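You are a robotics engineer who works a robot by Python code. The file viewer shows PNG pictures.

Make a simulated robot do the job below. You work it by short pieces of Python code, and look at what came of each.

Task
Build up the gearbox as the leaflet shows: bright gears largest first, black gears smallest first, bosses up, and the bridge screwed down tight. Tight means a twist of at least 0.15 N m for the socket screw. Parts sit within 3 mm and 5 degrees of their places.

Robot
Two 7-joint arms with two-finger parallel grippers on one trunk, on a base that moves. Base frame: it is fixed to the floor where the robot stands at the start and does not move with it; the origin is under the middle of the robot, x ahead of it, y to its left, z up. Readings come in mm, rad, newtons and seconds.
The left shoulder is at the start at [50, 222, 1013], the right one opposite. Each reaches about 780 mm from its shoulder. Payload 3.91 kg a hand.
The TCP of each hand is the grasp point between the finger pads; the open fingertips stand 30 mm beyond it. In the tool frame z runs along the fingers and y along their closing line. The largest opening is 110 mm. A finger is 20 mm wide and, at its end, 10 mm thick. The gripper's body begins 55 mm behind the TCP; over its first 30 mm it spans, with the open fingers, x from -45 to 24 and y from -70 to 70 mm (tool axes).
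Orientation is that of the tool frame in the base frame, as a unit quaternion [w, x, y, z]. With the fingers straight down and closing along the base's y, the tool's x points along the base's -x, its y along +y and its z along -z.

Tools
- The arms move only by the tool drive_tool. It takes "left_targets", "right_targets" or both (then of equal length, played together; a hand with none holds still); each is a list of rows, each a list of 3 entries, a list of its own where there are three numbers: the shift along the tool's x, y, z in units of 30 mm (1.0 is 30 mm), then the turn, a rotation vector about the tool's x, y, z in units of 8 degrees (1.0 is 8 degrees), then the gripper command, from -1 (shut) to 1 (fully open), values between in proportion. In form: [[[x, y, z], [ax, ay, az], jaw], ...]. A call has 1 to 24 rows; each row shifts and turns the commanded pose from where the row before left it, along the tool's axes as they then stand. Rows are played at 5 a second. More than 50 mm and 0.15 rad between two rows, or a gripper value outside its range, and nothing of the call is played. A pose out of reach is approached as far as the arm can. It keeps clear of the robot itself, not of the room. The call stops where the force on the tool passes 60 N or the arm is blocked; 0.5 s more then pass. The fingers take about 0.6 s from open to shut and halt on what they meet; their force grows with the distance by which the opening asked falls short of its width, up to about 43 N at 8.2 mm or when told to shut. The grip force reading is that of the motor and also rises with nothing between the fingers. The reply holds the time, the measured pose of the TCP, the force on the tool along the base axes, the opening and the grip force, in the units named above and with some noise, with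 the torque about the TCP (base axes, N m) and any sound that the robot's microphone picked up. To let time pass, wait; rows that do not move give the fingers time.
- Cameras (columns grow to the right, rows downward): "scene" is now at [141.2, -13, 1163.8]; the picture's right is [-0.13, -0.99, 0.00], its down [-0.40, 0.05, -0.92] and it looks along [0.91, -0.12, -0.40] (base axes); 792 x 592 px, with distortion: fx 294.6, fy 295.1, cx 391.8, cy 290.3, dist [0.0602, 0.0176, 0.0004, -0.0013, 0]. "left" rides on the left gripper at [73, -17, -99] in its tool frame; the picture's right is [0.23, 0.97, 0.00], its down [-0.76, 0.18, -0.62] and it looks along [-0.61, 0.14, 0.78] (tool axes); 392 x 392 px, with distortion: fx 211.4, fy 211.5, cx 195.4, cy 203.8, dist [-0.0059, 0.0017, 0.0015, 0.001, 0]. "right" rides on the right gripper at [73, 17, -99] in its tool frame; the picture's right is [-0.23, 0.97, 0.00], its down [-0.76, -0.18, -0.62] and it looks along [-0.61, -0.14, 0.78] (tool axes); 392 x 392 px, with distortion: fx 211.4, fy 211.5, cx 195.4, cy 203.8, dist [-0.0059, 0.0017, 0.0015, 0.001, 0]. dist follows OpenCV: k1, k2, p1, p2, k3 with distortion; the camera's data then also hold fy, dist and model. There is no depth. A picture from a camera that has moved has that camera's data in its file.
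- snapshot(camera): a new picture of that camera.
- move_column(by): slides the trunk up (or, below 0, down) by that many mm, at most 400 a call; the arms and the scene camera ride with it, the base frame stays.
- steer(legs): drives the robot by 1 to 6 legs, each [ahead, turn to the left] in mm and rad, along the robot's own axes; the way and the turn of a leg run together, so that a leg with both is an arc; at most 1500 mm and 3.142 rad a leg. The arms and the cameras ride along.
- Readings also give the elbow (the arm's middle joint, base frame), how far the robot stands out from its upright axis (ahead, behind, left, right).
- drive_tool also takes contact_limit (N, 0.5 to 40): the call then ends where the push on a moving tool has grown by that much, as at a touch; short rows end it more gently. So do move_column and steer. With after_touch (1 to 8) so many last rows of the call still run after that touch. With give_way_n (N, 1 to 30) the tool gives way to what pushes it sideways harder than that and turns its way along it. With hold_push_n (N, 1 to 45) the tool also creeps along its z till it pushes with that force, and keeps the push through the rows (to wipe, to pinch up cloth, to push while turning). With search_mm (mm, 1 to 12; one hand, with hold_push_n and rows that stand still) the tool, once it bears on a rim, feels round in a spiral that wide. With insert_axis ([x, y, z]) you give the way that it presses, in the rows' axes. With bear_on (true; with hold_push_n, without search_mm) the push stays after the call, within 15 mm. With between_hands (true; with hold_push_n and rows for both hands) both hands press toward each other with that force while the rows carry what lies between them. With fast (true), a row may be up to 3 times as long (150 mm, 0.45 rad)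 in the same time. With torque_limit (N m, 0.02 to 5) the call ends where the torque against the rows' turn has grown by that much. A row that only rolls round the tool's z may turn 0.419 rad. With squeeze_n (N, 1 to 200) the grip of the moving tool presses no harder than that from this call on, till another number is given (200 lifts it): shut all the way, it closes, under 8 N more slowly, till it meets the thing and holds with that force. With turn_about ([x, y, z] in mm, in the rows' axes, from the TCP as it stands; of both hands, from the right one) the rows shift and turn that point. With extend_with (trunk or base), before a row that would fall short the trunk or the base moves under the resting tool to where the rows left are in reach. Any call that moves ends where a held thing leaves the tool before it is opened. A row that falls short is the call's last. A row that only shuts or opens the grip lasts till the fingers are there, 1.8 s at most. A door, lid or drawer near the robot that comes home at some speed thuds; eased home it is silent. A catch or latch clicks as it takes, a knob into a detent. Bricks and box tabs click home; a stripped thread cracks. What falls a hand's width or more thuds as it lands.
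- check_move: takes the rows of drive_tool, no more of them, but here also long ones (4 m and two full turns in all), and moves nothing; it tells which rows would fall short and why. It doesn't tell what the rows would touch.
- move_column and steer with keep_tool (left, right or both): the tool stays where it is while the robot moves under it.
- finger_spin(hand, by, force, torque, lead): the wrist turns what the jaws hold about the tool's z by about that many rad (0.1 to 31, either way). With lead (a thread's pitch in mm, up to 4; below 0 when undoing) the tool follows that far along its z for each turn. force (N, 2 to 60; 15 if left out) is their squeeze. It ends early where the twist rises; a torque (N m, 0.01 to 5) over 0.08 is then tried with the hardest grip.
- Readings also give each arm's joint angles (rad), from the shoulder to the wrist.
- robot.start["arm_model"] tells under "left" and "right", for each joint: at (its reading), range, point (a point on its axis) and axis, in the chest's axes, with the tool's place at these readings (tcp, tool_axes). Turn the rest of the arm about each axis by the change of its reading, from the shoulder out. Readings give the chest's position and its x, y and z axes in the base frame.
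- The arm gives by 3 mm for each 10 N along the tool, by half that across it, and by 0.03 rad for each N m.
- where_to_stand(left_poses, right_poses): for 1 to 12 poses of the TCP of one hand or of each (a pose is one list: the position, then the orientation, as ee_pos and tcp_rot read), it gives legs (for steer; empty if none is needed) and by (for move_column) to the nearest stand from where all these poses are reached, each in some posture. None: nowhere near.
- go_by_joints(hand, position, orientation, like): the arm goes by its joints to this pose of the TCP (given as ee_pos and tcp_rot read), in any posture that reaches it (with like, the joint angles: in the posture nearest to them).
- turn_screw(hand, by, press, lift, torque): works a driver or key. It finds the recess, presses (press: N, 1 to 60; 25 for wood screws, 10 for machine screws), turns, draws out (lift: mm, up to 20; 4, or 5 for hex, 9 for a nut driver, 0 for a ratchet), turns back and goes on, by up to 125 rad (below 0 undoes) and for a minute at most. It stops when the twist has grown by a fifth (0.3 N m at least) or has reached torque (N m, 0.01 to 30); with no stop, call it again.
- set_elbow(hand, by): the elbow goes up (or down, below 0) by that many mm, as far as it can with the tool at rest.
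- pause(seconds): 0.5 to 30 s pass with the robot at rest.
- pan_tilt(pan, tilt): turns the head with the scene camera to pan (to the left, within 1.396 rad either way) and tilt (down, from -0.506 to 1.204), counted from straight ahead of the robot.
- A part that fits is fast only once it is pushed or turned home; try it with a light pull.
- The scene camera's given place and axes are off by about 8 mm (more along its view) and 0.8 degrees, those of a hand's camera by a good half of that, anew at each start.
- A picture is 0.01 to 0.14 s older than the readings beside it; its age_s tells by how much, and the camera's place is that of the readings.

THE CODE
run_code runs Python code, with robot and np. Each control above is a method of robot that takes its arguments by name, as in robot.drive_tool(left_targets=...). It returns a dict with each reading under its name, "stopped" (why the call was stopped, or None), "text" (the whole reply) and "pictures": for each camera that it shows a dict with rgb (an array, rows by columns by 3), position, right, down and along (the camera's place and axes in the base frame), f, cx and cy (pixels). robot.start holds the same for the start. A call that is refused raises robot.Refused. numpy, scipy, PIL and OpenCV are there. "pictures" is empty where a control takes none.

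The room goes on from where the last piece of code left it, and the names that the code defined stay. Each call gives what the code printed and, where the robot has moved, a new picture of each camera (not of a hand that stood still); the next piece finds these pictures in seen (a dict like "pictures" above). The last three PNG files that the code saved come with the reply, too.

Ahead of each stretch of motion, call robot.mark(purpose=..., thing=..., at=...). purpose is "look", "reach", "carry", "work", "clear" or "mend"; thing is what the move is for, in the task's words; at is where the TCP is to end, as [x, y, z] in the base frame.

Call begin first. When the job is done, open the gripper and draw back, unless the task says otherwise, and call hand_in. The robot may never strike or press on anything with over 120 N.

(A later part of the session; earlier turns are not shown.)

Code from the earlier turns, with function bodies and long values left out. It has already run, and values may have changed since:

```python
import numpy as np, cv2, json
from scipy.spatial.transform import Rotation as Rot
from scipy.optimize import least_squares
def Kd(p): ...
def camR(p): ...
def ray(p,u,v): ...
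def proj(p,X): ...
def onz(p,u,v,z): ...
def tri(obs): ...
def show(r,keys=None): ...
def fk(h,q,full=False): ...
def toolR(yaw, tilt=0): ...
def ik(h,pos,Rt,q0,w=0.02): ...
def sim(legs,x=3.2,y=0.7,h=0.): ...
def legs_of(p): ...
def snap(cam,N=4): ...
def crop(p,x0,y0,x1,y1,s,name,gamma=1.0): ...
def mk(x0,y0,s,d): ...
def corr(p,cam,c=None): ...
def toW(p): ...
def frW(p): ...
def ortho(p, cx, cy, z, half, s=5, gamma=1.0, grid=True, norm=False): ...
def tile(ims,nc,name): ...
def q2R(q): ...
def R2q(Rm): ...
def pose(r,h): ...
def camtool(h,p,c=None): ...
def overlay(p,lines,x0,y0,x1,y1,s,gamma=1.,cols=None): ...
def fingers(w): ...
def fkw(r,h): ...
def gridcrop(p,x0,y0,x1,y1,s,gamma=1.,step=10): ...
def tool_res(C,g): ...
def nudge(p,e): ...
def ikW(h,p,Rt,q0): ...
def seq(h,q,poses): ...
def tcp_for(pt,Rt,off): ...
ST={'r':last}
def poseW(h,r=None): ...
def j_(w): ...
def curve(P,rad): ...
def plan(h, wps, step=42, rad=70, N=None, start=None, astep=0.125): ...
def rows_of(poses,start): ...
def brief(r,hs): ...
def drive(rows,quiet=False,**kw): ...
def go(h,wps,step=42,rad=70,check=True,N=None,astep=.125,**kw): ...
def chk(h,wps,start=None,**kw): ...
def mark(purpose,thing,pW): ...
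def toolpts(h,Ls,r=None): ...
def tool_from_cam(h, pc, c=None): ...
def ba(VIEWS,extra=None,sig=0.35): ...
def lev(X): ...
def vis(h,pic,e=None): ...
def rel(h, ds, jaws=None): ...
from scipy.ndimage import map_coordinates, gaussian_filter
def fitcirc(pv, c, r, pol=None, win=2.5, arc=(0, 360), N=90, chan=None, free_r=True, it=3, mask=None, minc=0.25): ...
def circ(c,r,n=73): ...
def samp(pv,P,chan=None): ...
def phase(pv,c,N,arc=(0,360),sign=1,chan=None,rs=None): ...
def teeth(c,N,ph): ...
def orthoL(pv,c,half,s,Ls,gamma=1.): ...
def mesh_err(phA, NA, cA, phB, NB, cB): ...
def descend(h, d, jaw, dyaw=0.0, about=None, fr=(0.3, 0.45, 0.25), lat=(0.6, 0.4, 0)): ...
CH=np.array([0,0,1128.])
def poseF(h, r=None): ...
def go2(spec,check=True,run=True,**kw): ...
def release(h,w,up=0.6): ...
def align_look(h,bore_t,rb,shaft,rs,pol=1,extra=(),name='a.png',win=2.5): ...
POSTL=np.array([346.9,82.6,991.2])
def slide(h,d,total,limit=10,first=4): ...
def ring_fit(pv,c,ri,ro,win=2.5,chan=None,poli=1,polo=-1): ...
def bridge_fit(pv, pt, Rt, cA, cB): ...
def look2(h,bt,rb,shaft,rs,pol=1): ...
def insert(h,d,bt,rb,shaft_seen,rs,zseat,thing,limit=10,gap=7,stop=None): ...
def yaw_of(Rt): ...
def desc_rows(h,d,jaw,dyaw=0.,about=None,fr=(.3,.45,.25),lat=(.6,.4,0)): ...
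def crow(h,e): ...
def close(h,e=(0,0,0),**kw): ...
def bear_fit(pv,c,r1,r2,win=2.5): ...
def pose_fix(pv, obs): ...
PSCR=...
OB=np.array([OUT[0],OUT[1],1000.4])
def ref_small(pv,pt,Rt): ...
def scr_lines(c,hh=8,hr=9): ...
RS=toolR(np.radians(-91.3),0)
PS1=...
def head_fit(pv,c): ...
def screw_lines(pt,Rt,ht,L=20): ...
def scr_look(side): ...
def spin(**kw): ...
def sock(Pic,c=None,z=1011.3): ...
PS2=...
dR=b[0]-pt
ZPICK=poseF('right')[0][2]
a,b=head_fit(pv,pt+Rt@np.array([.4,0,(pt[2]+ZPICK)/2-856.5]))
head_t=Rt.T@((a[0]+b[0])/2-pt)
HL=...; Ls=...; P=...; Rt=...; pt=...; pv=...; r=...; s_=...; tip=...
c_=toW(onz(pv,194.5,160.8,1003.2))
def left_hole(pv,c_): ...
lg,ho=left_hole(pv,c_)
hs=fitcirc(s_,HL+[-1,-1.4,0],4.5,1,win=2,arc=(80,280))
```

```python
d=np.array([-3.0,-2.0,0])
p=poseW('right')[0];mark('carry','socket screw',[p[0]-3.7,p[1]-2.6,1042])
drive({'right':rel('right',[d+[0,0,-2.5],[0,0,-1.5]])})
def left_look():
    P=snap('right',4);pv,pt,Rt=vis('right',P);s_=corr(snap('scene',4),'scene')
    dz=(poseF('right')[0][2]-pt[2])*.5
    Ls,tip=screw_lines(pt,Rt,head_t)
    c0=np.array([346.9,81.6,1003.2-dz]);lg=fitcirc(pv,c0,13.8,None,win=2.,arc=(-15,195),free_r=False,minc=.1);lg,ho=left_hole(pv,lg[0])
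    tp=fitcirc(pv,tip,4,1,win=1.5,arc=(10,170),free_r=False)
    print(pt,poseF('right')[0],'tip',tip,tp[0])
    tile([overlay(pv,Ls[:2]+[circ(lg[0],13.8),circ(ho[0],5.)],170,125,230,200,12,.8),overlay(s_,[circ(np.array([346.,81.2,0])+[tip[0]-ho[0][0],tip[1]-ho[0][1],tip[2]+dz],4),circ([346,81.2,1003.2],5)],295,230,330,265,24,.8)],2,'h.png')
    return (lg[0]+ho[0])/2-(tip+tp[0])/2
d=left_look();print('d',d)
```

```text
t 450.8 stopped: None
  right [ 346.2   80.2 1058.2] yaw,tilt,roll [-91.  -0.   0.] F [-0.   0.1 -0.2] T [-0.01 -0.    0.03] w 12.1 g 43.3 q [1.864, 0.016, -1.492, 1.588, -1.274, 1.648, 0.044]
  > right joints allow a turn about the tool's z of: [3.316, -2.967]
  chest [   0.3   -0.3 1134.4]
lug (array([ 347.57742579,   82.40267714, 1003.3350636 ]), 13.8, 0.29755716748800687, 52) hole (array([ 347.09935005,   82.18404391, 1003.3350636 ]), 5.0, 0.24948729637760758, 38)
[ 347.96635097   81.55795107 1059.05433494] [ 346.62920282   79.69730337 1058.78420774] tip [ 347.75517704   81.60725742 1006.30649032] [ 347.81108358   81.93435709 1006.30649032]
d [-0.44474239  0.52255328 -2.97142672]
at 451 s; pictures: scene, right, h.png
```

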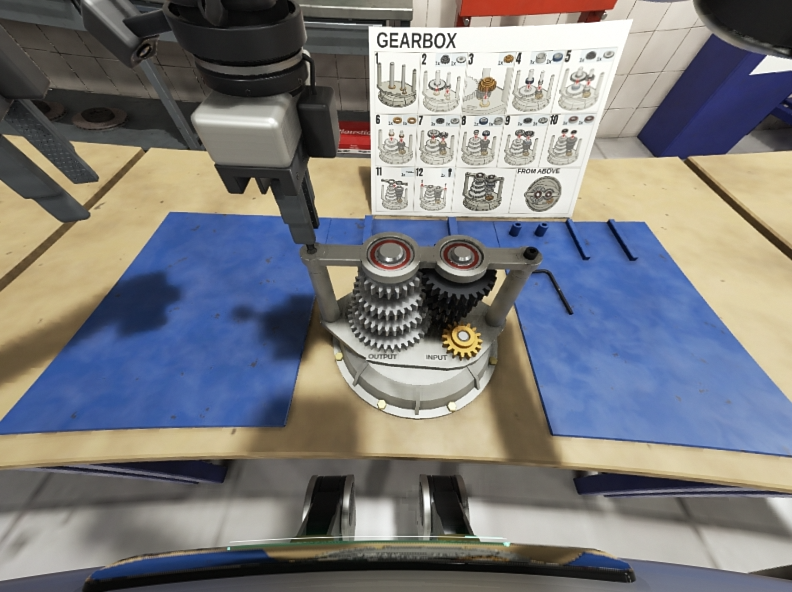

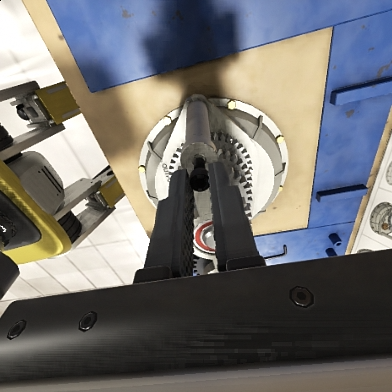

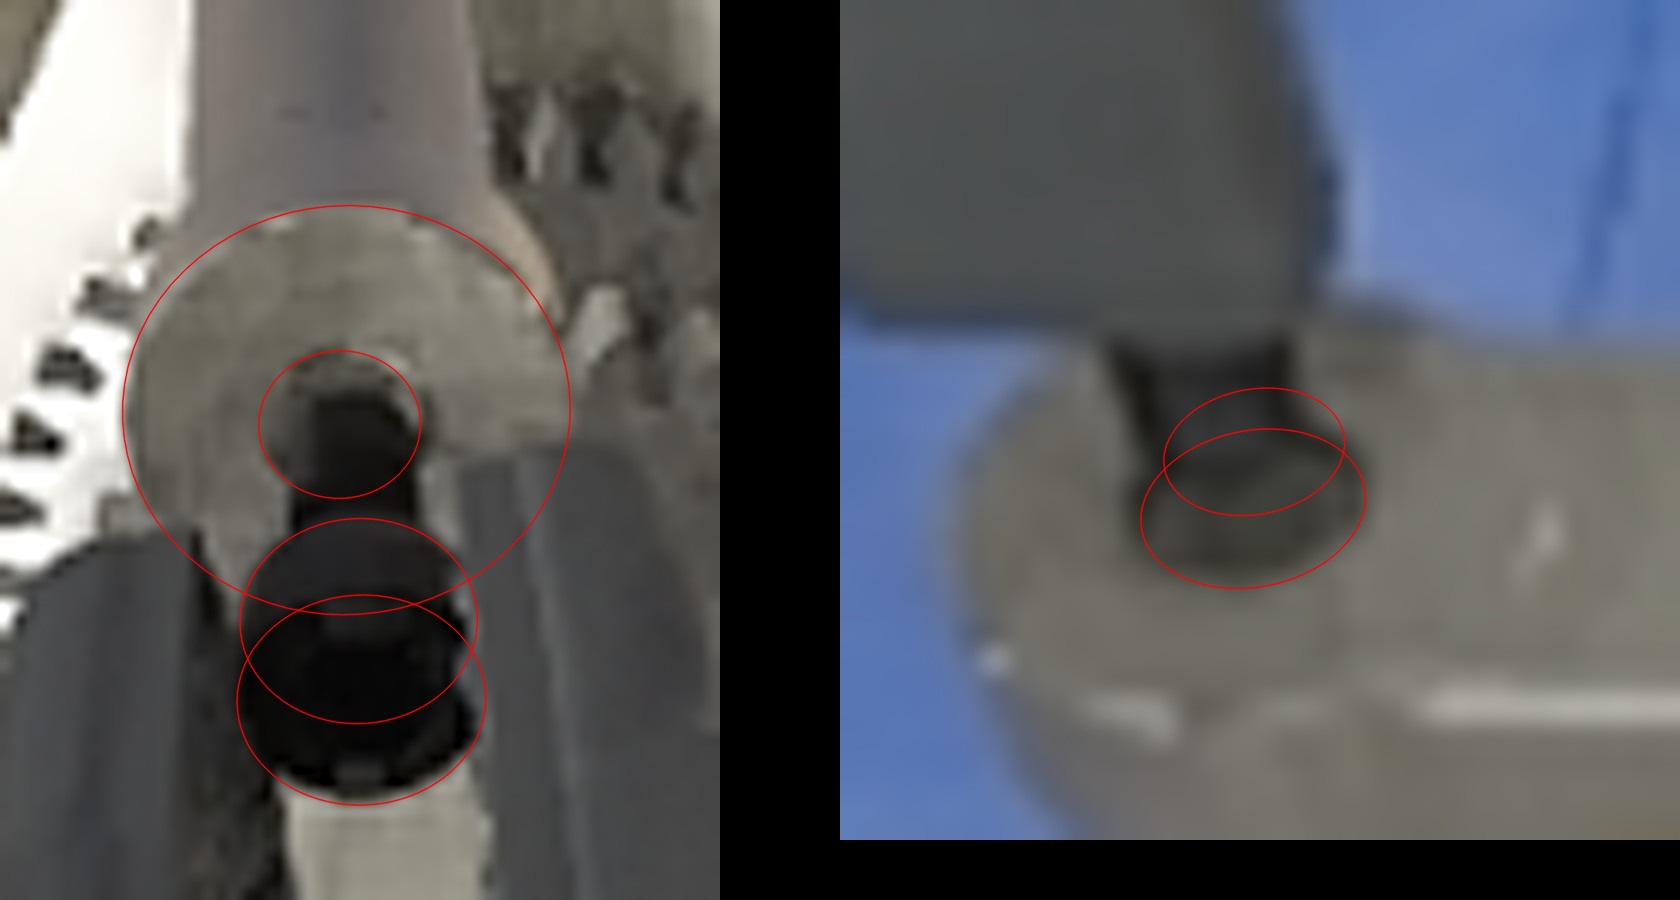

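```python
r=slide('right',np.array([-.6,-.1,0]),22,6,first=1.)
P=snap('right',4);pv,pt,Rt=vis('right',P);Ls,tip=screw_lines(pt,Rt,head_t);print('tip',tip,'TCP rise',poseF('right')[0][2]-ZPICK)
SC=snap('scene',4)
tile([overlay(pv,Ls[:2],175,135,225,200,14,.7),crop(SC,290,225,335,272,18,None,.7)],2,'h.png')
```

```text
t 452.8 stopped: stopped in row 6 (right hand): the force on the tool changed by as much as was asked; the commanded pose now lies on the row's line, as far along as the tool got
  right [ 346.    78.2 1040.4] yaw,tilt,roll [-91.1  -0.    0. ] F [0.7 0.2 0.7] T [ 0.03 -0.08  0.06] w 12.1 g 43.6 q [1.834, 0.021, -1.518, 1.618, -1.306, 1.616, 0.058]
  > right joints allow a turn about the tool's z of: [3.316, -2.967]
  > stopped in row 6 (right hand): the force on the tool changed by as much as was asked; the commanded pose now lies on the row's line, as far along as the tool got
  chest [   0.2   -0.3 1134.3]
z [ 346.    78.5 1040.6]
tip [346.0871535   79.95814553 987.43561955] TCP rise 159.63277292865826
at 453 s; pictures: scene, right, h.png
```

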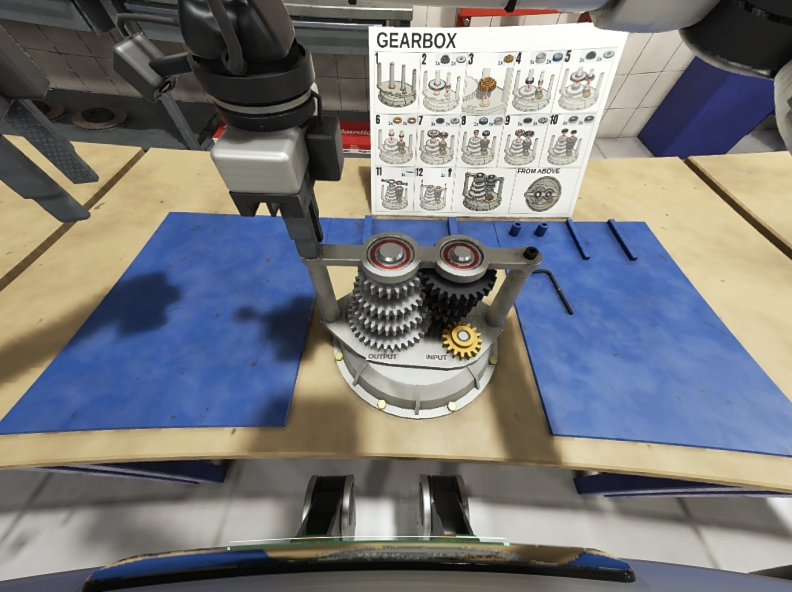

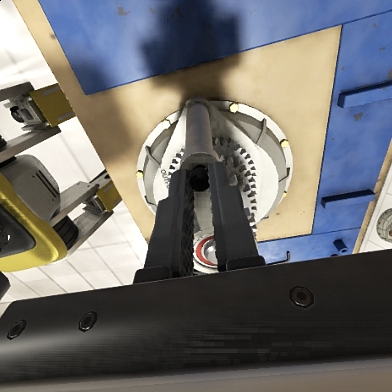

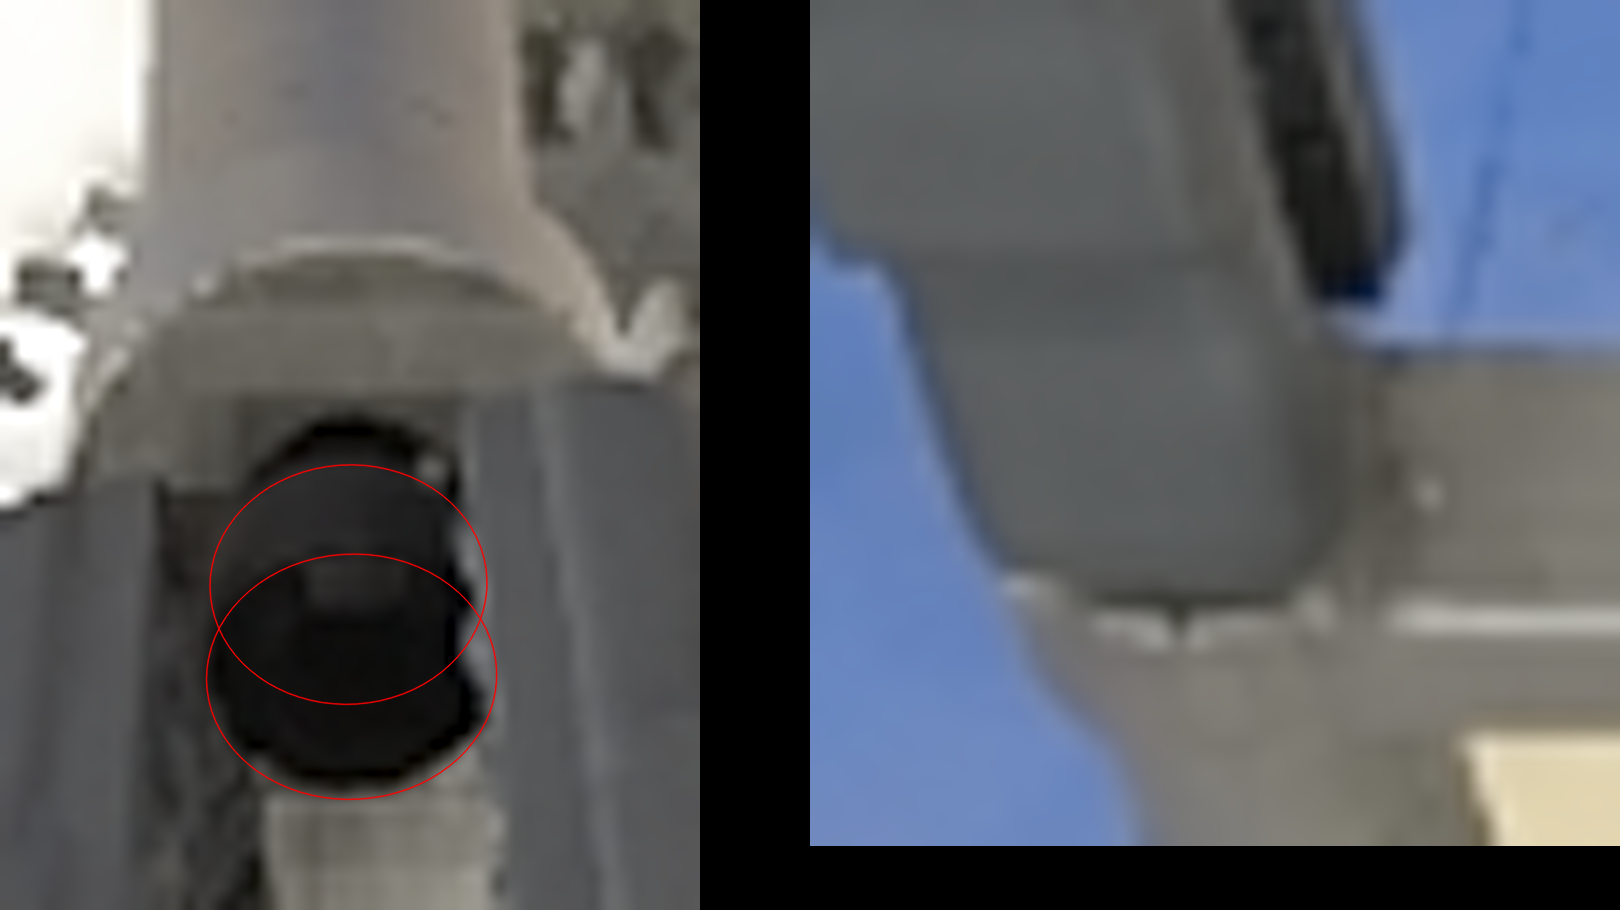

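```python
mark('work','socket screw',poseW('right')[0]-[0,0,5.8])
r=spin(by=31,force=20,lead=1.25)
P=snap('right',4);pv,pt,Rt=vis('right',P);SC=snap('scene',4)
print(pt)
tile([crop(pv,160,125,240,215,9,None,.7),crop(SC,290,225,335,272,18,None,.7)],2,'h.png')
```

```text
t 516.0 stopped: None
  right [ 346.4   81.3 1036.7] yaw,tilt,roll [98.2  0.3  0.4] F [ 0.   0.2 -0.4] T [ 0.01 -0.03 -0.05] w 21.0 g 0.0 q [1.976, 0.014, -1.67, 1.611, -1.161, 1.464, 2.983]
  > fingers rolled: 21.817
  > strokes: 8
  chest [   0.4   -0.4 1134.4]
[ 346.42   81.18 1037.66]
[ 346.39770151   81.84862098 1038.27708205]
at 516 s; pictures: scene, right, h.png
```

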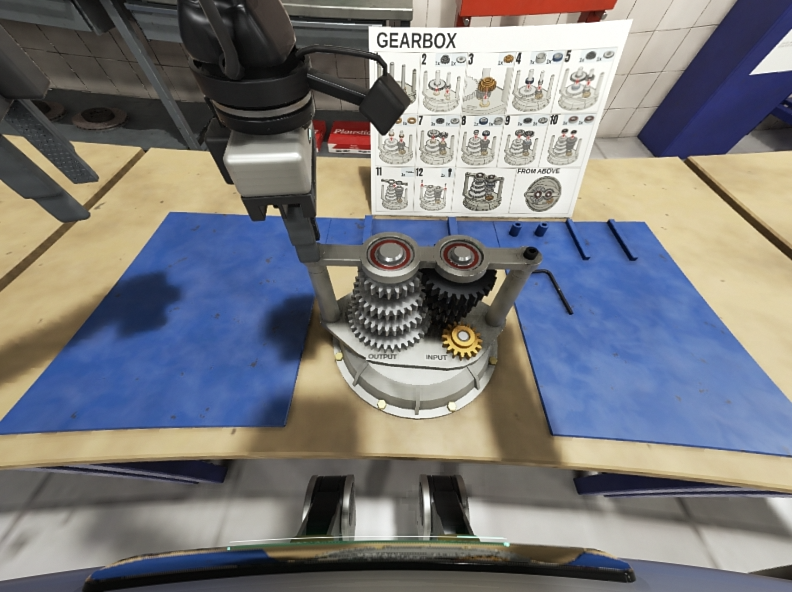

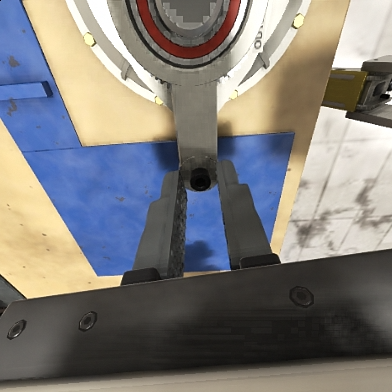

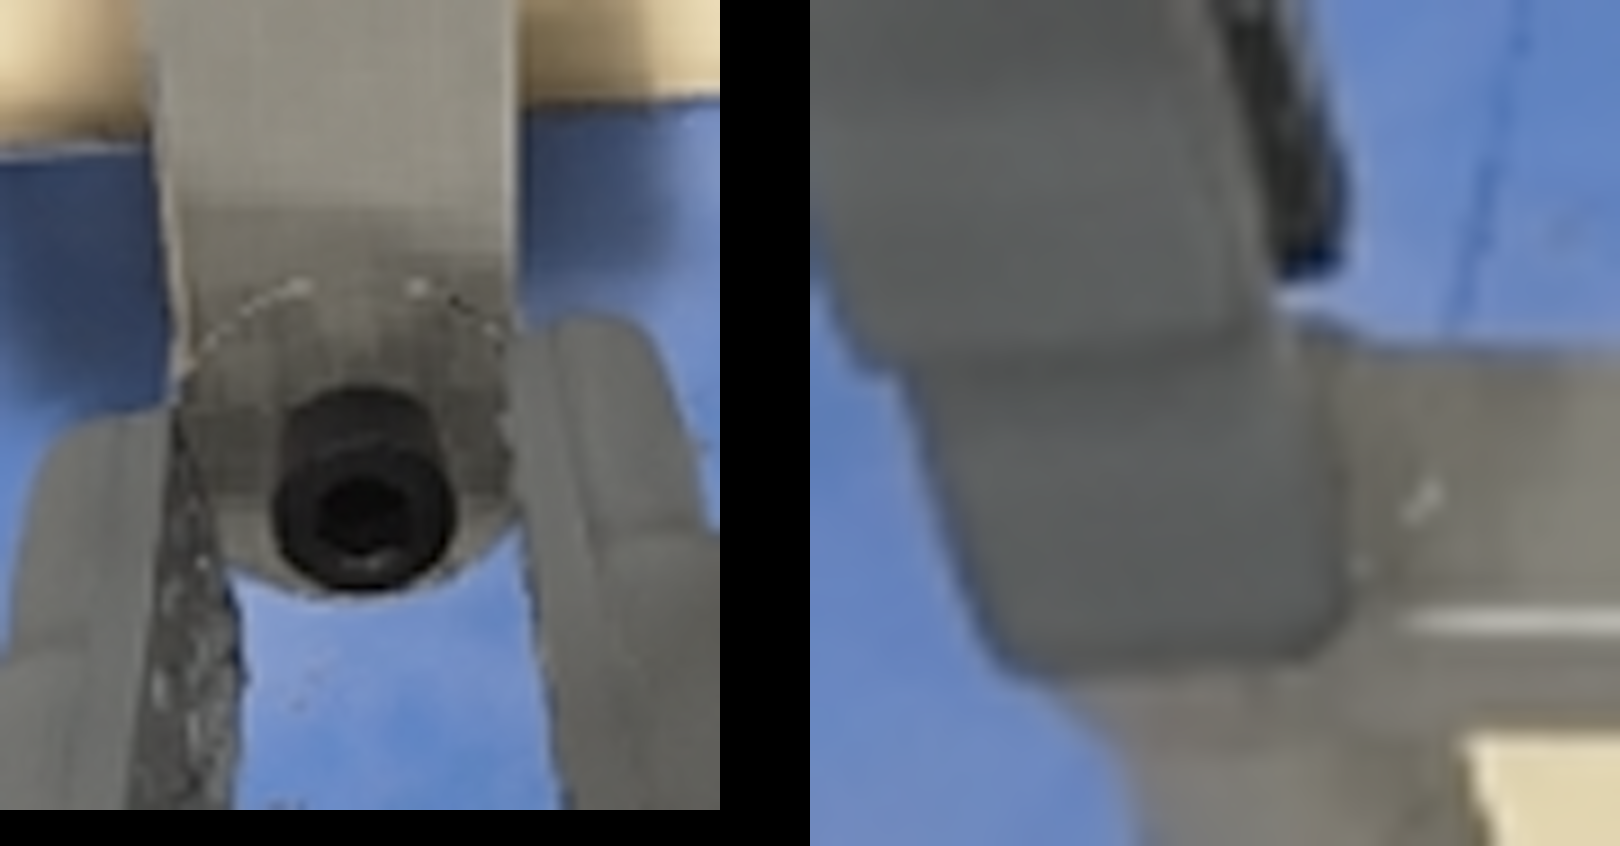

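```python
mark('work','socket screw',poseW('right')[0]-[0,0,1.6])
r=spin(by=13,force=20,lead=1.25)
P=snap('right',4);pv,pt,Rt=vis('right',P);SC=snap('scene',4)
print(pt)
tile([crop(pv,160,125,240,215,9,None,.7),crop(SC,290,225,335,272,18,None,.7)],2,'h.png')
```

```text
t 572.1 stopped: it turns too hard, or the strokes slip, at about 0.18 N m
  right [ 345.    79.6 1036.1] yaw,tilt,roll [-130.    -0.5   -0.7] F [ 0.2  0.1 -0.2] T [-0.01  0.02  0.01] w 20.5 g 0.2 q [1.768, 0.023, -1.466, 1.625, -1.363, 1.651, 0.75]
  > fingers rolled: 10.018
  > strokes: 7
  > stopped: it turns too hard, or the strokes slip, at about 0.18 N m
  chest [   0.4   -0.4 1134.4]
[ 345.57   79.89 1036.34]
[ 347.26811677   82.36778315 1035.01606732]
at 572 s; pictures: scene, right, h.png
```

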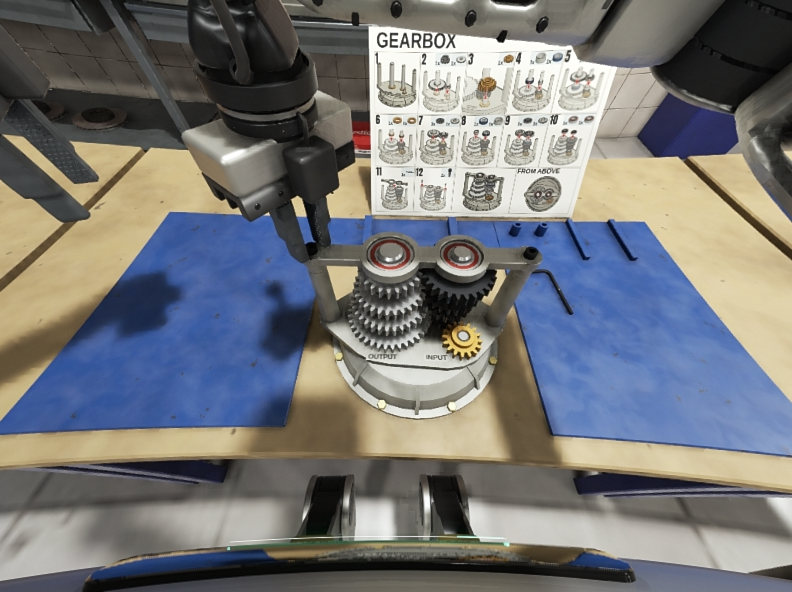

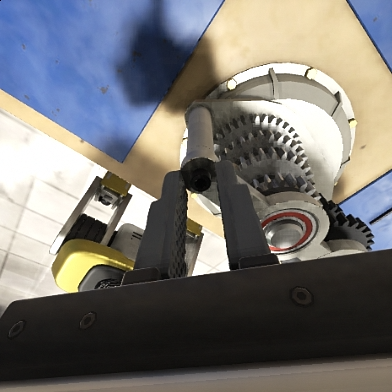

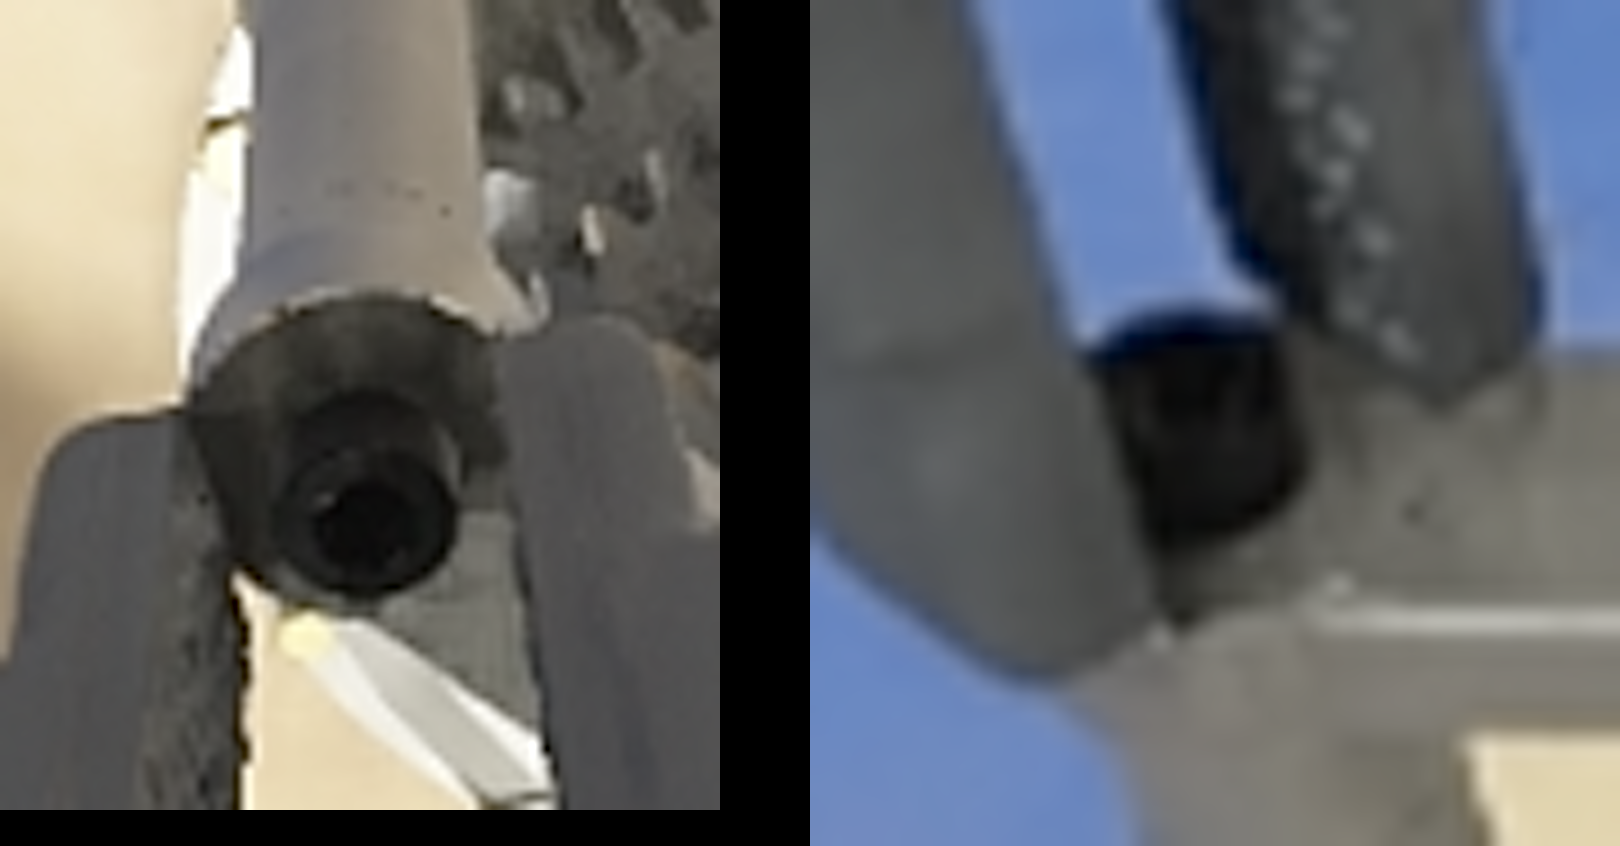

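```python
ims=[]
for Pic in (PSCR,PS1,PS2):
    pvk,_,_=vis('right',Pic);ims.append(ortho(pvk,425,-280,827.5,60,6,.7))
ims.append(ortho(corr(SC,'scene'),425,-280,827.5,60,6,.7))
tile(ims,2,'k.png')
```

```text
at 572 s; pictures: k.png
```

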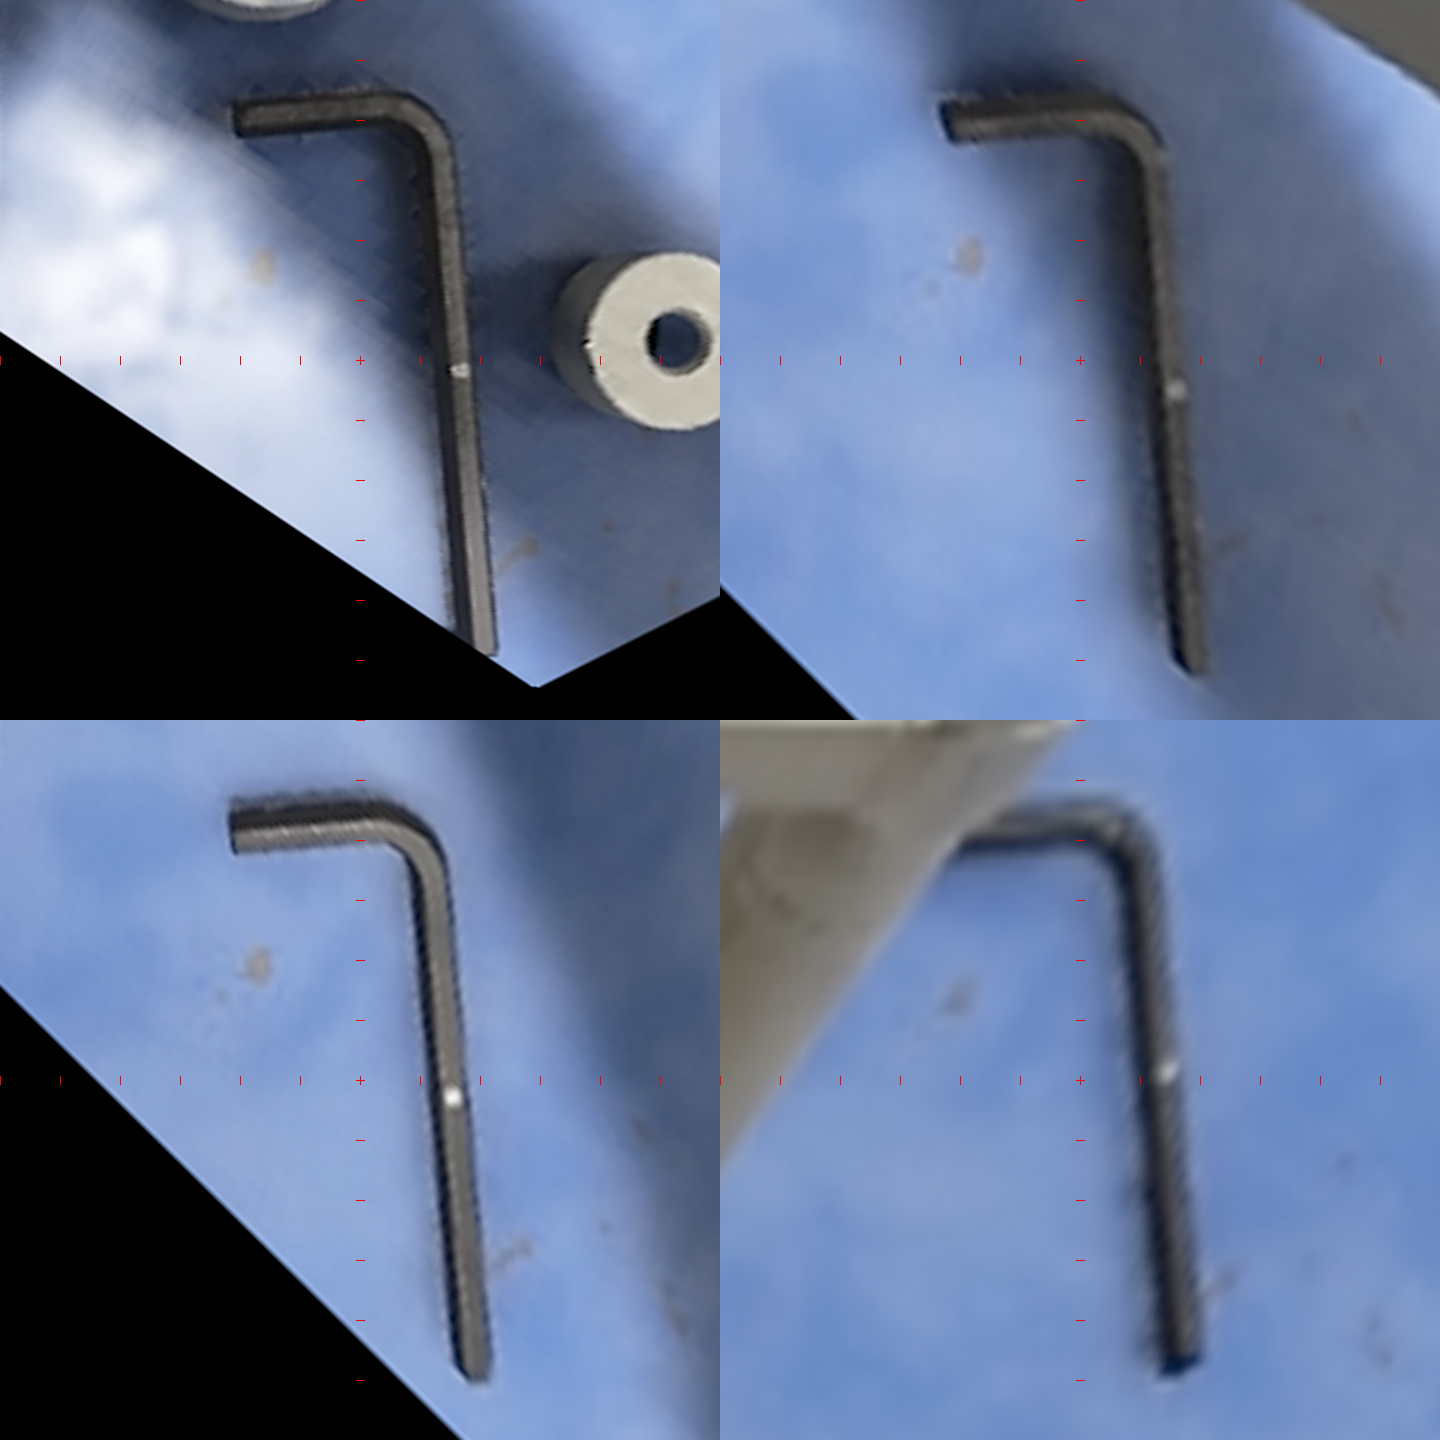

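```python
KC=np.array([467.7,-291.3,827.5]);KT=np.array([376.,-299.,827.5]);ka=(KT-KC)/np.linalg.norm(KT-KC)
yk=np.arctan2(ka[1],ka[0]);print(np.degrees(yk))
RK=toolR(yk,0);print(RK.round(2))
GK=KC+62*ka
def vposes(K,beta,psi=0.):
    # K: corner of the key; beta: lean of the left hand from upright
    Z=Rot.from_euler('z',psi).as_matrix();sb,cb=np.sin(beta),np.cos(beta)
    a=Z@np.array([0,-sb,-cb]);n=Z@np.array([0,cb,-sb]);b=Z@np.array([-1.,0,0])
    RR=np.c_[-a,-b,n];RL=np.c_[b,n,a];assert np.linalg.det(RR)>0 and np.linalg.det(RL)>0
    return K+62*a-27.5*n,RR,K-2*a,RL
qR=np.array(ST['r']['right_joint angles']);qL=np.array(ST['r']['left_joint angles']);print(CH,qR,qL)
q1=seq('right',qR,[('mid',np.array([400,-150,1060.]),toolR(-2.7,0)),('pre',GK+[0,0,75],RK),('pick',GK+[0,0,27.5],RK)])
for beta in (45,55):
    pR,RR,pL,RL=vposes(np.array([410,-30,1115.]),np.radians(beta));print(beta,pR.round(),pL.round())
    seq('right',q1,[('up',GK+[0,0,170],toolR(-2.5,0)),('V',pR,RR),('back',pR-50*RR[:,2],RR),('wait',pR+[0,-230,30],RR)])
    seq('left',qL,[('preV',pL-60*RL[:,2],RL),('V',pL,RL),('R',np.array([341,-156,1112.]),toolR(0,0)),('L',np.array([347,82,1112.]),toolR(0,0))])
```

```text
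-175.2001638860953
[[ 1.    0.08  0.  ]
 [ 0.08 -1.    0.  ]
 [ 0.    0.   -1.  ]]
[   0.    0. 1128.] [ 1.768  0.023 -1.466  1.625 -1.363  1.651  0.75 ] [ 2.033  1.176 -1.728  1.923  1.824 -1.766 -0.442]
mid [ 1.8   0.72 -1.44  1.88 -1.31  1.78  0.75] err 0.0 elbow [ 280. -404. 1185.] wrist [ 400. -150. 1250.]
pre [ 1.53  1.15 -1.64  1.93 -1.62  1.48  0.7 ] err 0.0 elbow [ 190. -486. 1121.] wrist [ 406. -296. 1092.]
pick [ 1.44  1.13 -1.69  1.9  -1.7   1.36  0.71] err 0.0 elbow [ 194. -483. 1107.] wrist [ 406. -296. 1045.]
45 [ 410.  -93. 1091.] [ 410.  -29. 1116.]
up [ 1.7   1.14 -1.53  1.92 -1.46  1.7   0.15] err 0.0 elbow [ 191. -485. 1147.] wrist [ 406. -296. 1187.]
V [ 1.5   0.9  -1.15  1.9  -1.08  1.25 -0.56] err 0.0 elbow [ 249. -444. 1122.] wrist [ 410. -228. 1225.]
back [ 1.55  0.96 -1.1   1.84 -0.99  1.37 -0.6 ] err 0.0 elbow [ 236. -455. 1134.] wrist [ 410. -263. 1260.]
wait [ 1.5   1.28 -1.05  1.54 -0.84  1.72 -1.08] err 0.0 elbow [ 153. -502. 1130.] wrist [ 410. -458. 1255.]
preV [ 2.08  0.68 -1.68  1.76  2.39 -1.01  1.01] err 0.0 elbow [ 264.  393. 1246.] wrist [ 410.  148. 1293.]
V [ 2.03  0.57 -1.73  1.79  2.32 -0.86  1.06] err 0.0 elbow [ 286.  366. 1241.] wrist [ 410.  106. 1251.]
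R [ 2.3  -0.28 -1.8   1.19  2.38 -1.49  1.34] err 0.0 elbow [ 263.  122. 1312.] wrist [ 341. -156. 1302.]
L [ 2.4   0.5  -1.92  1.91  2.28 -1.46  1.23] err 0.0 elbow [ 238.  348. 1322.] wrist [ 347.   82. 1302.]
55 [ 410.  -97. 1102.] [ 410.  -28. 1116.]
up [ 1.7   1.14 -1.53  1.92 -1.46  1.7   0.15] err 0.0 elbow [ 191. -485. 1147.] wrist [ 406. -296. 1187.]
V [ 1.62  0.83 -1.19  1.86 -1.13  1.41 -0.47] err 0.0 elbow [ 265. -429. 1146.] wrist [ 410. -205. 1258.]
back [ 1.69  0.86 -1.14  1.79 -1.05  1.53 -0.5 ] err 0.0 elbow [ 256. -436. 1161.] wrist [ 410. -234. 1299.]
wait [ 1.63  1.22 -1.11  1.54 -0.97  1.82 -1.01] err 0.0 elbow [ 167. -496. 1144.] wrist [ 410. -435. 1288.]
preV [ 2.    0.78 -1.67  1.84  2.46 -0.87  0.89] err 0.0 elbow [ 256.  417. 1220.] wrist [ 410.  176. 1260.]
V [ 1.96  0.65 -1.73  1.85  2.4  -0.71  0.94] err 0.0 elbow [ 282.  386. 1220.] wrist [ 410.  127. 1225.]
R [ 2.33 -0.29 -1.84  1.19  2.43 -1.47  1.32] err 0.0 elbow [ 257.  120. 1317.] wrist [ 341. -156. 1302.]
L [ 2.44  0.48 -1.97  1.91  2.31 -1.42  1.21] err 0.0 elbow [ 231.  344. 1331.] wrist [ 347.   82. 1302.]
at 572 s; pictures: none, as the robot has not moved
```

```python
p0,R0=poseW('right')
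pre=GK+[0,0,72]
wps=[(p0+[0,0,50],None,None),(np.array([405,-190,1070.]),toolR(np.radians(-165),0),20),(pre+[0,0,55],RK,20),(pre,RK,20)]
mark('reach','hex key',GK+[0,0,27.5])
r=go('right',wps,rad=55)
def key_fit(pv,C,T,z=827.5,arcs=((14,88),(12,30)),show=True):
    # centre lines of both legs from their two edges, on the level plane z
    C=np.array([C[0],C[1],z]);T=np.array([T[0],T[1],z]);g=np.asarray(pv['rgb'],float)@np.array([0,.3,.7])
    for it in range(2):
        a=(T-C)/np.linalg.norm(T-C);b=np.array([a[1],-a[0],0]);res=[]
        for u,v,(s0,s1) in((a,b,arcs[0]),(b,a,arcs[1])):
            ss=np.arange(s0,s1,1.);o=np.arange(-7,7.01,.1);Pq=C+ss[:,None,None]*u+o[None,:,None]*v;uv=proj(pv,frW(Pq.reshape(-1,3)))
            I=map_coordinates(g,[uv[:,1],uv[:,0]],order=1,mode='nearest').reshape(len(ss),-1);D=np.gradient(gaussian_filter(I,(1,3),mode='nearest'),axis=1)
            lo=o[D[:,:66].argmin(1)];hi=o[75+D[:,75:].argmax(1)];m=(lo+hi)/2
            f=least_squares(lambda x:x[0]+x[1]*ss-m,[0,0],loss='cauchy',f_scale=.2).x;res.append((f,np.median(hi-lo),np.median(m)))
        C=C+res[0][0][0]*b+res[1][2]*a;T=C+92*(a+res[0][0][1]*b)
    a=(T-C)/np.linalg.norm(T-C);print(' corner',C.round(2),'dir',round(np.degrees(np.arctan2(a[1],a[0])),2),'widths',round(res[0][1],2),round(res[1][1],2));return C,a
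if r is not None:
    P=snap('right',4);pv,pt,Rt=vis('right',P)
    C_,a_=key_fit(pv,KC,KT);print(pt,poseF('right')[0],np.degrees(yaw_of(Rt)))
    SC=snap('scene',4)
    tile([orthoL(pv,[425,-280,827.5],60,6,[frW(np.array([C_,C_+92*a_]))],.7),crop(SC,285,210,565,310,5,None)],1,'k.png')
```

```text
t 575.3 stopped: None
  right [ 405.3 -295.6  898.9] yaw,tilt,roll [-175.1   -0.1   -0.2] F [ 0.   0.2 -0.5] T [-0.    0.01 -0.02] w 20.5 g 0.1 q [1.456, 1.152, -1.59, 1.937, -1.656, 1.468, 0.705]
  > right joints allow a turn about the tool's z of: [2.269, -3.665]
  chest [  -0.1    0.2 1136.4]
 corner [ 467.87 -292.8   827.5 ] dir -177.37 widths 6.05 6.8
[ 405.51159174 -293.97582947  900.6909247 ] [ 404.61726238 -295.57155598  899.35387269] -175.19479088480605
at 575 s; pictures: scene, right, k.png
```

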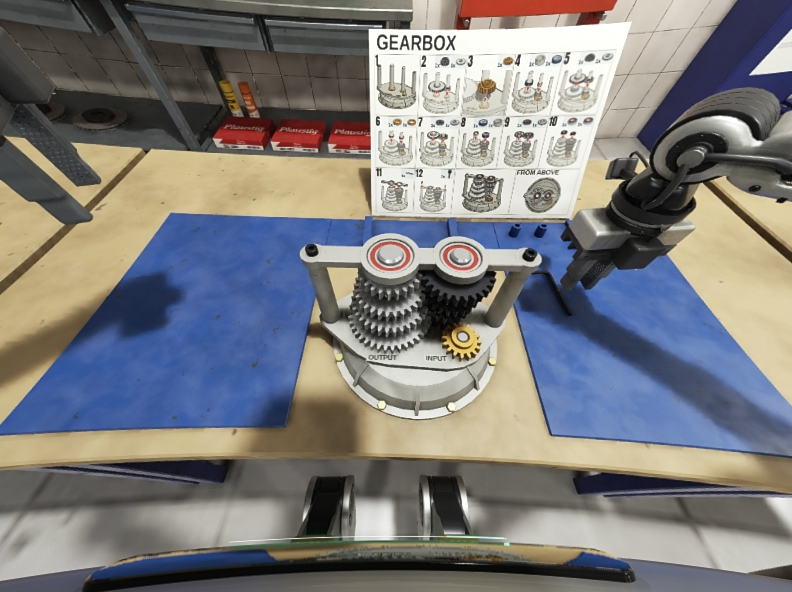

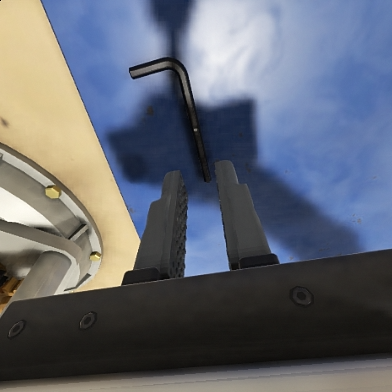

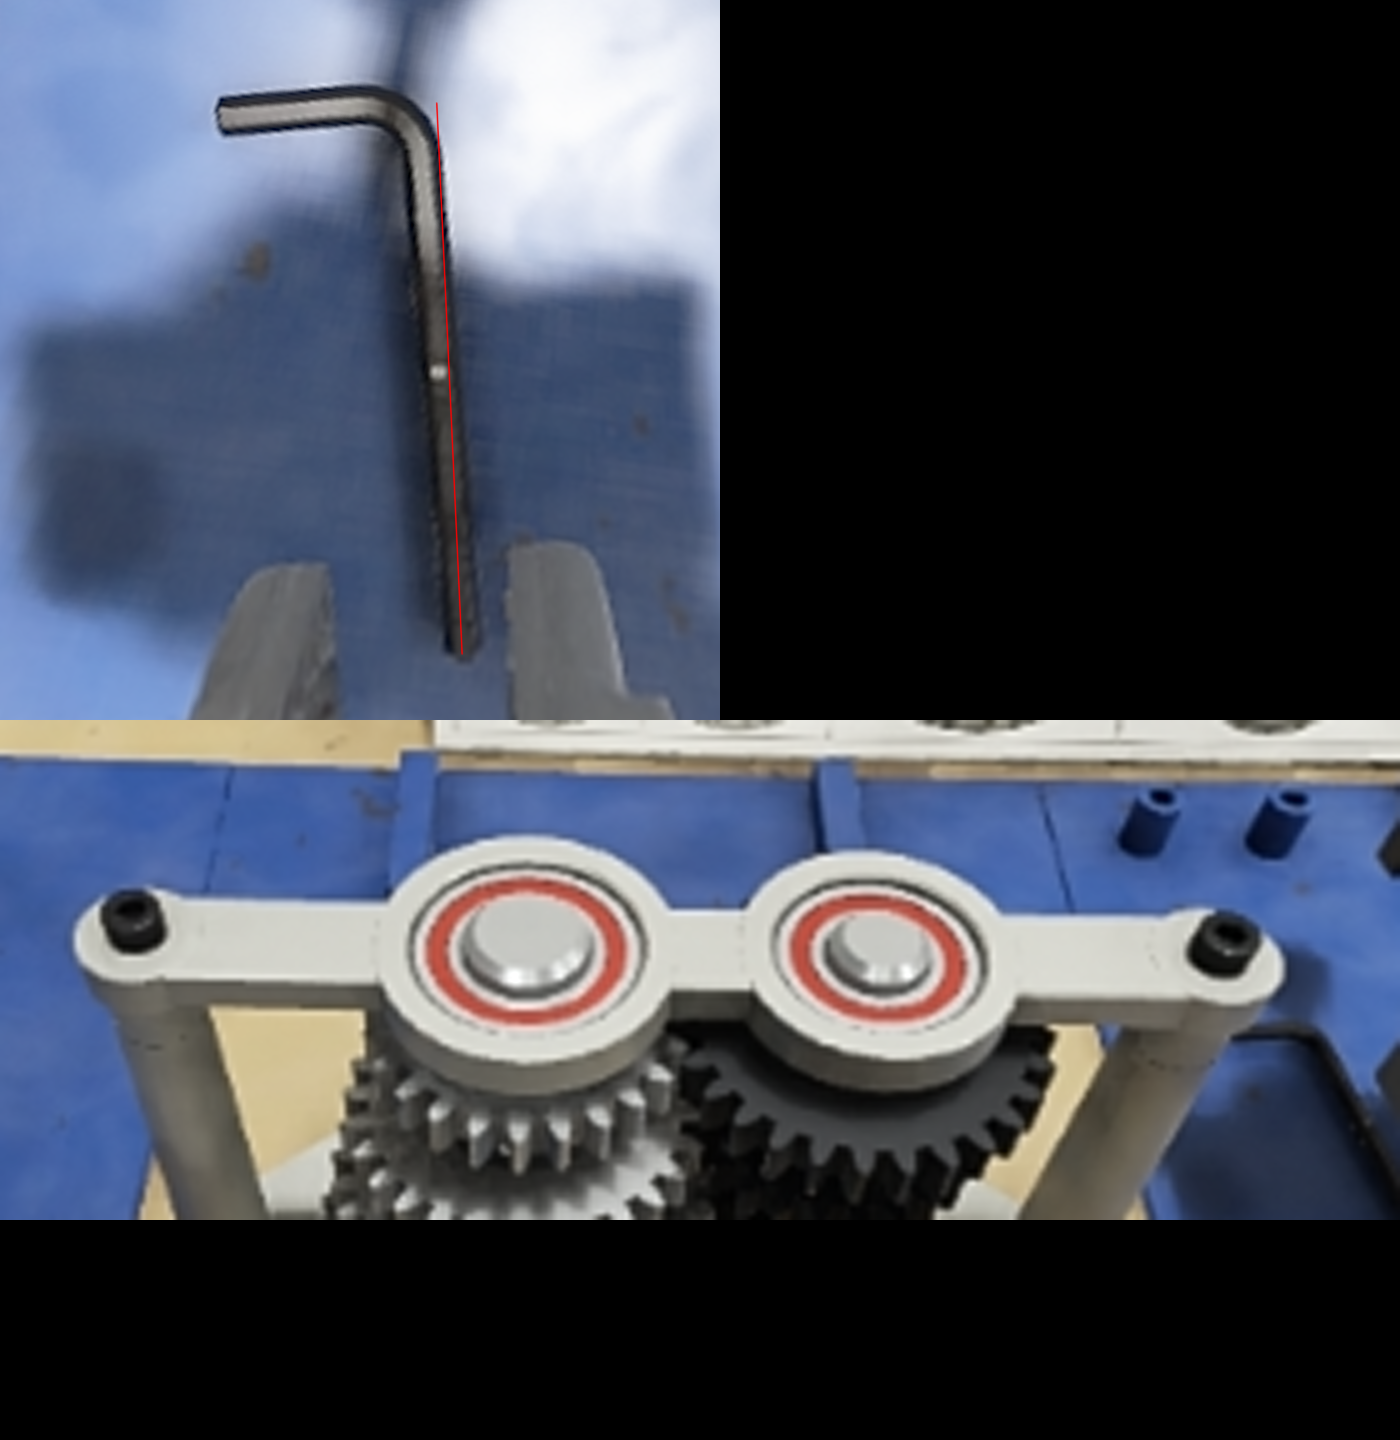

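```python
dR=np.array([0.3,-.6,860-poseF('right')[0][2]])
drive({'right':desc_rows('right',dR,18)},quiet=True)
print(poseF('right')[0])
r=drive({'right':rel('right',[[0,0,-2],[0,0,-1.5],[0,0,-1.5],[0,0,-1.],[0,0,-1.],[0,0,-1.]])},contact_limit=2.5)
print(poseF('right')[0])
P=snap('right',4);pv,pt,Rt=vis('right',P);print(pt)
ax_=[frW(np.array([pt+Rt@np.array([x_,0,27.3]) for x_ in(-30,62)]))]
tile([overlay(pv,ax_,90,10,290,230,5,.6)],1,'k.png')
```

```text
[ 405.44793538 -297.26936127  860.25395573]
t 577.9 stopped: stopped in row 5 (right hand): the force on the tool changed by as much as was asked; the commanded pose now lies on the row's line, as far along as the tool got
  right [ 405.9 -297.   856.1] yaw,tilt,roll [-175.1    0.    -0.2] F [-0.3 -0.7  0.5] T [0.   0.04 0.  ] w 18.5 g 0.1 q [1.365, 1.124, -1.625, 1.888, -1.73, 1.368, 0.698]
  > right joints allow a turn about the tool's z of: [2.269, -3.665]
  > stopped in row 5 (right hand): the force on the tool changed by as much as was asked; the commanded pose now lies on the row's line, as far along as the tool got
  chest [  -0.1    0.3 1136.3]
[ 406.34464715 -296.70991097  855.62961733]
[ 407.87774817 -295.98498192  854.14478845]
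at 578 s; pictures: scene, right, k.png
```

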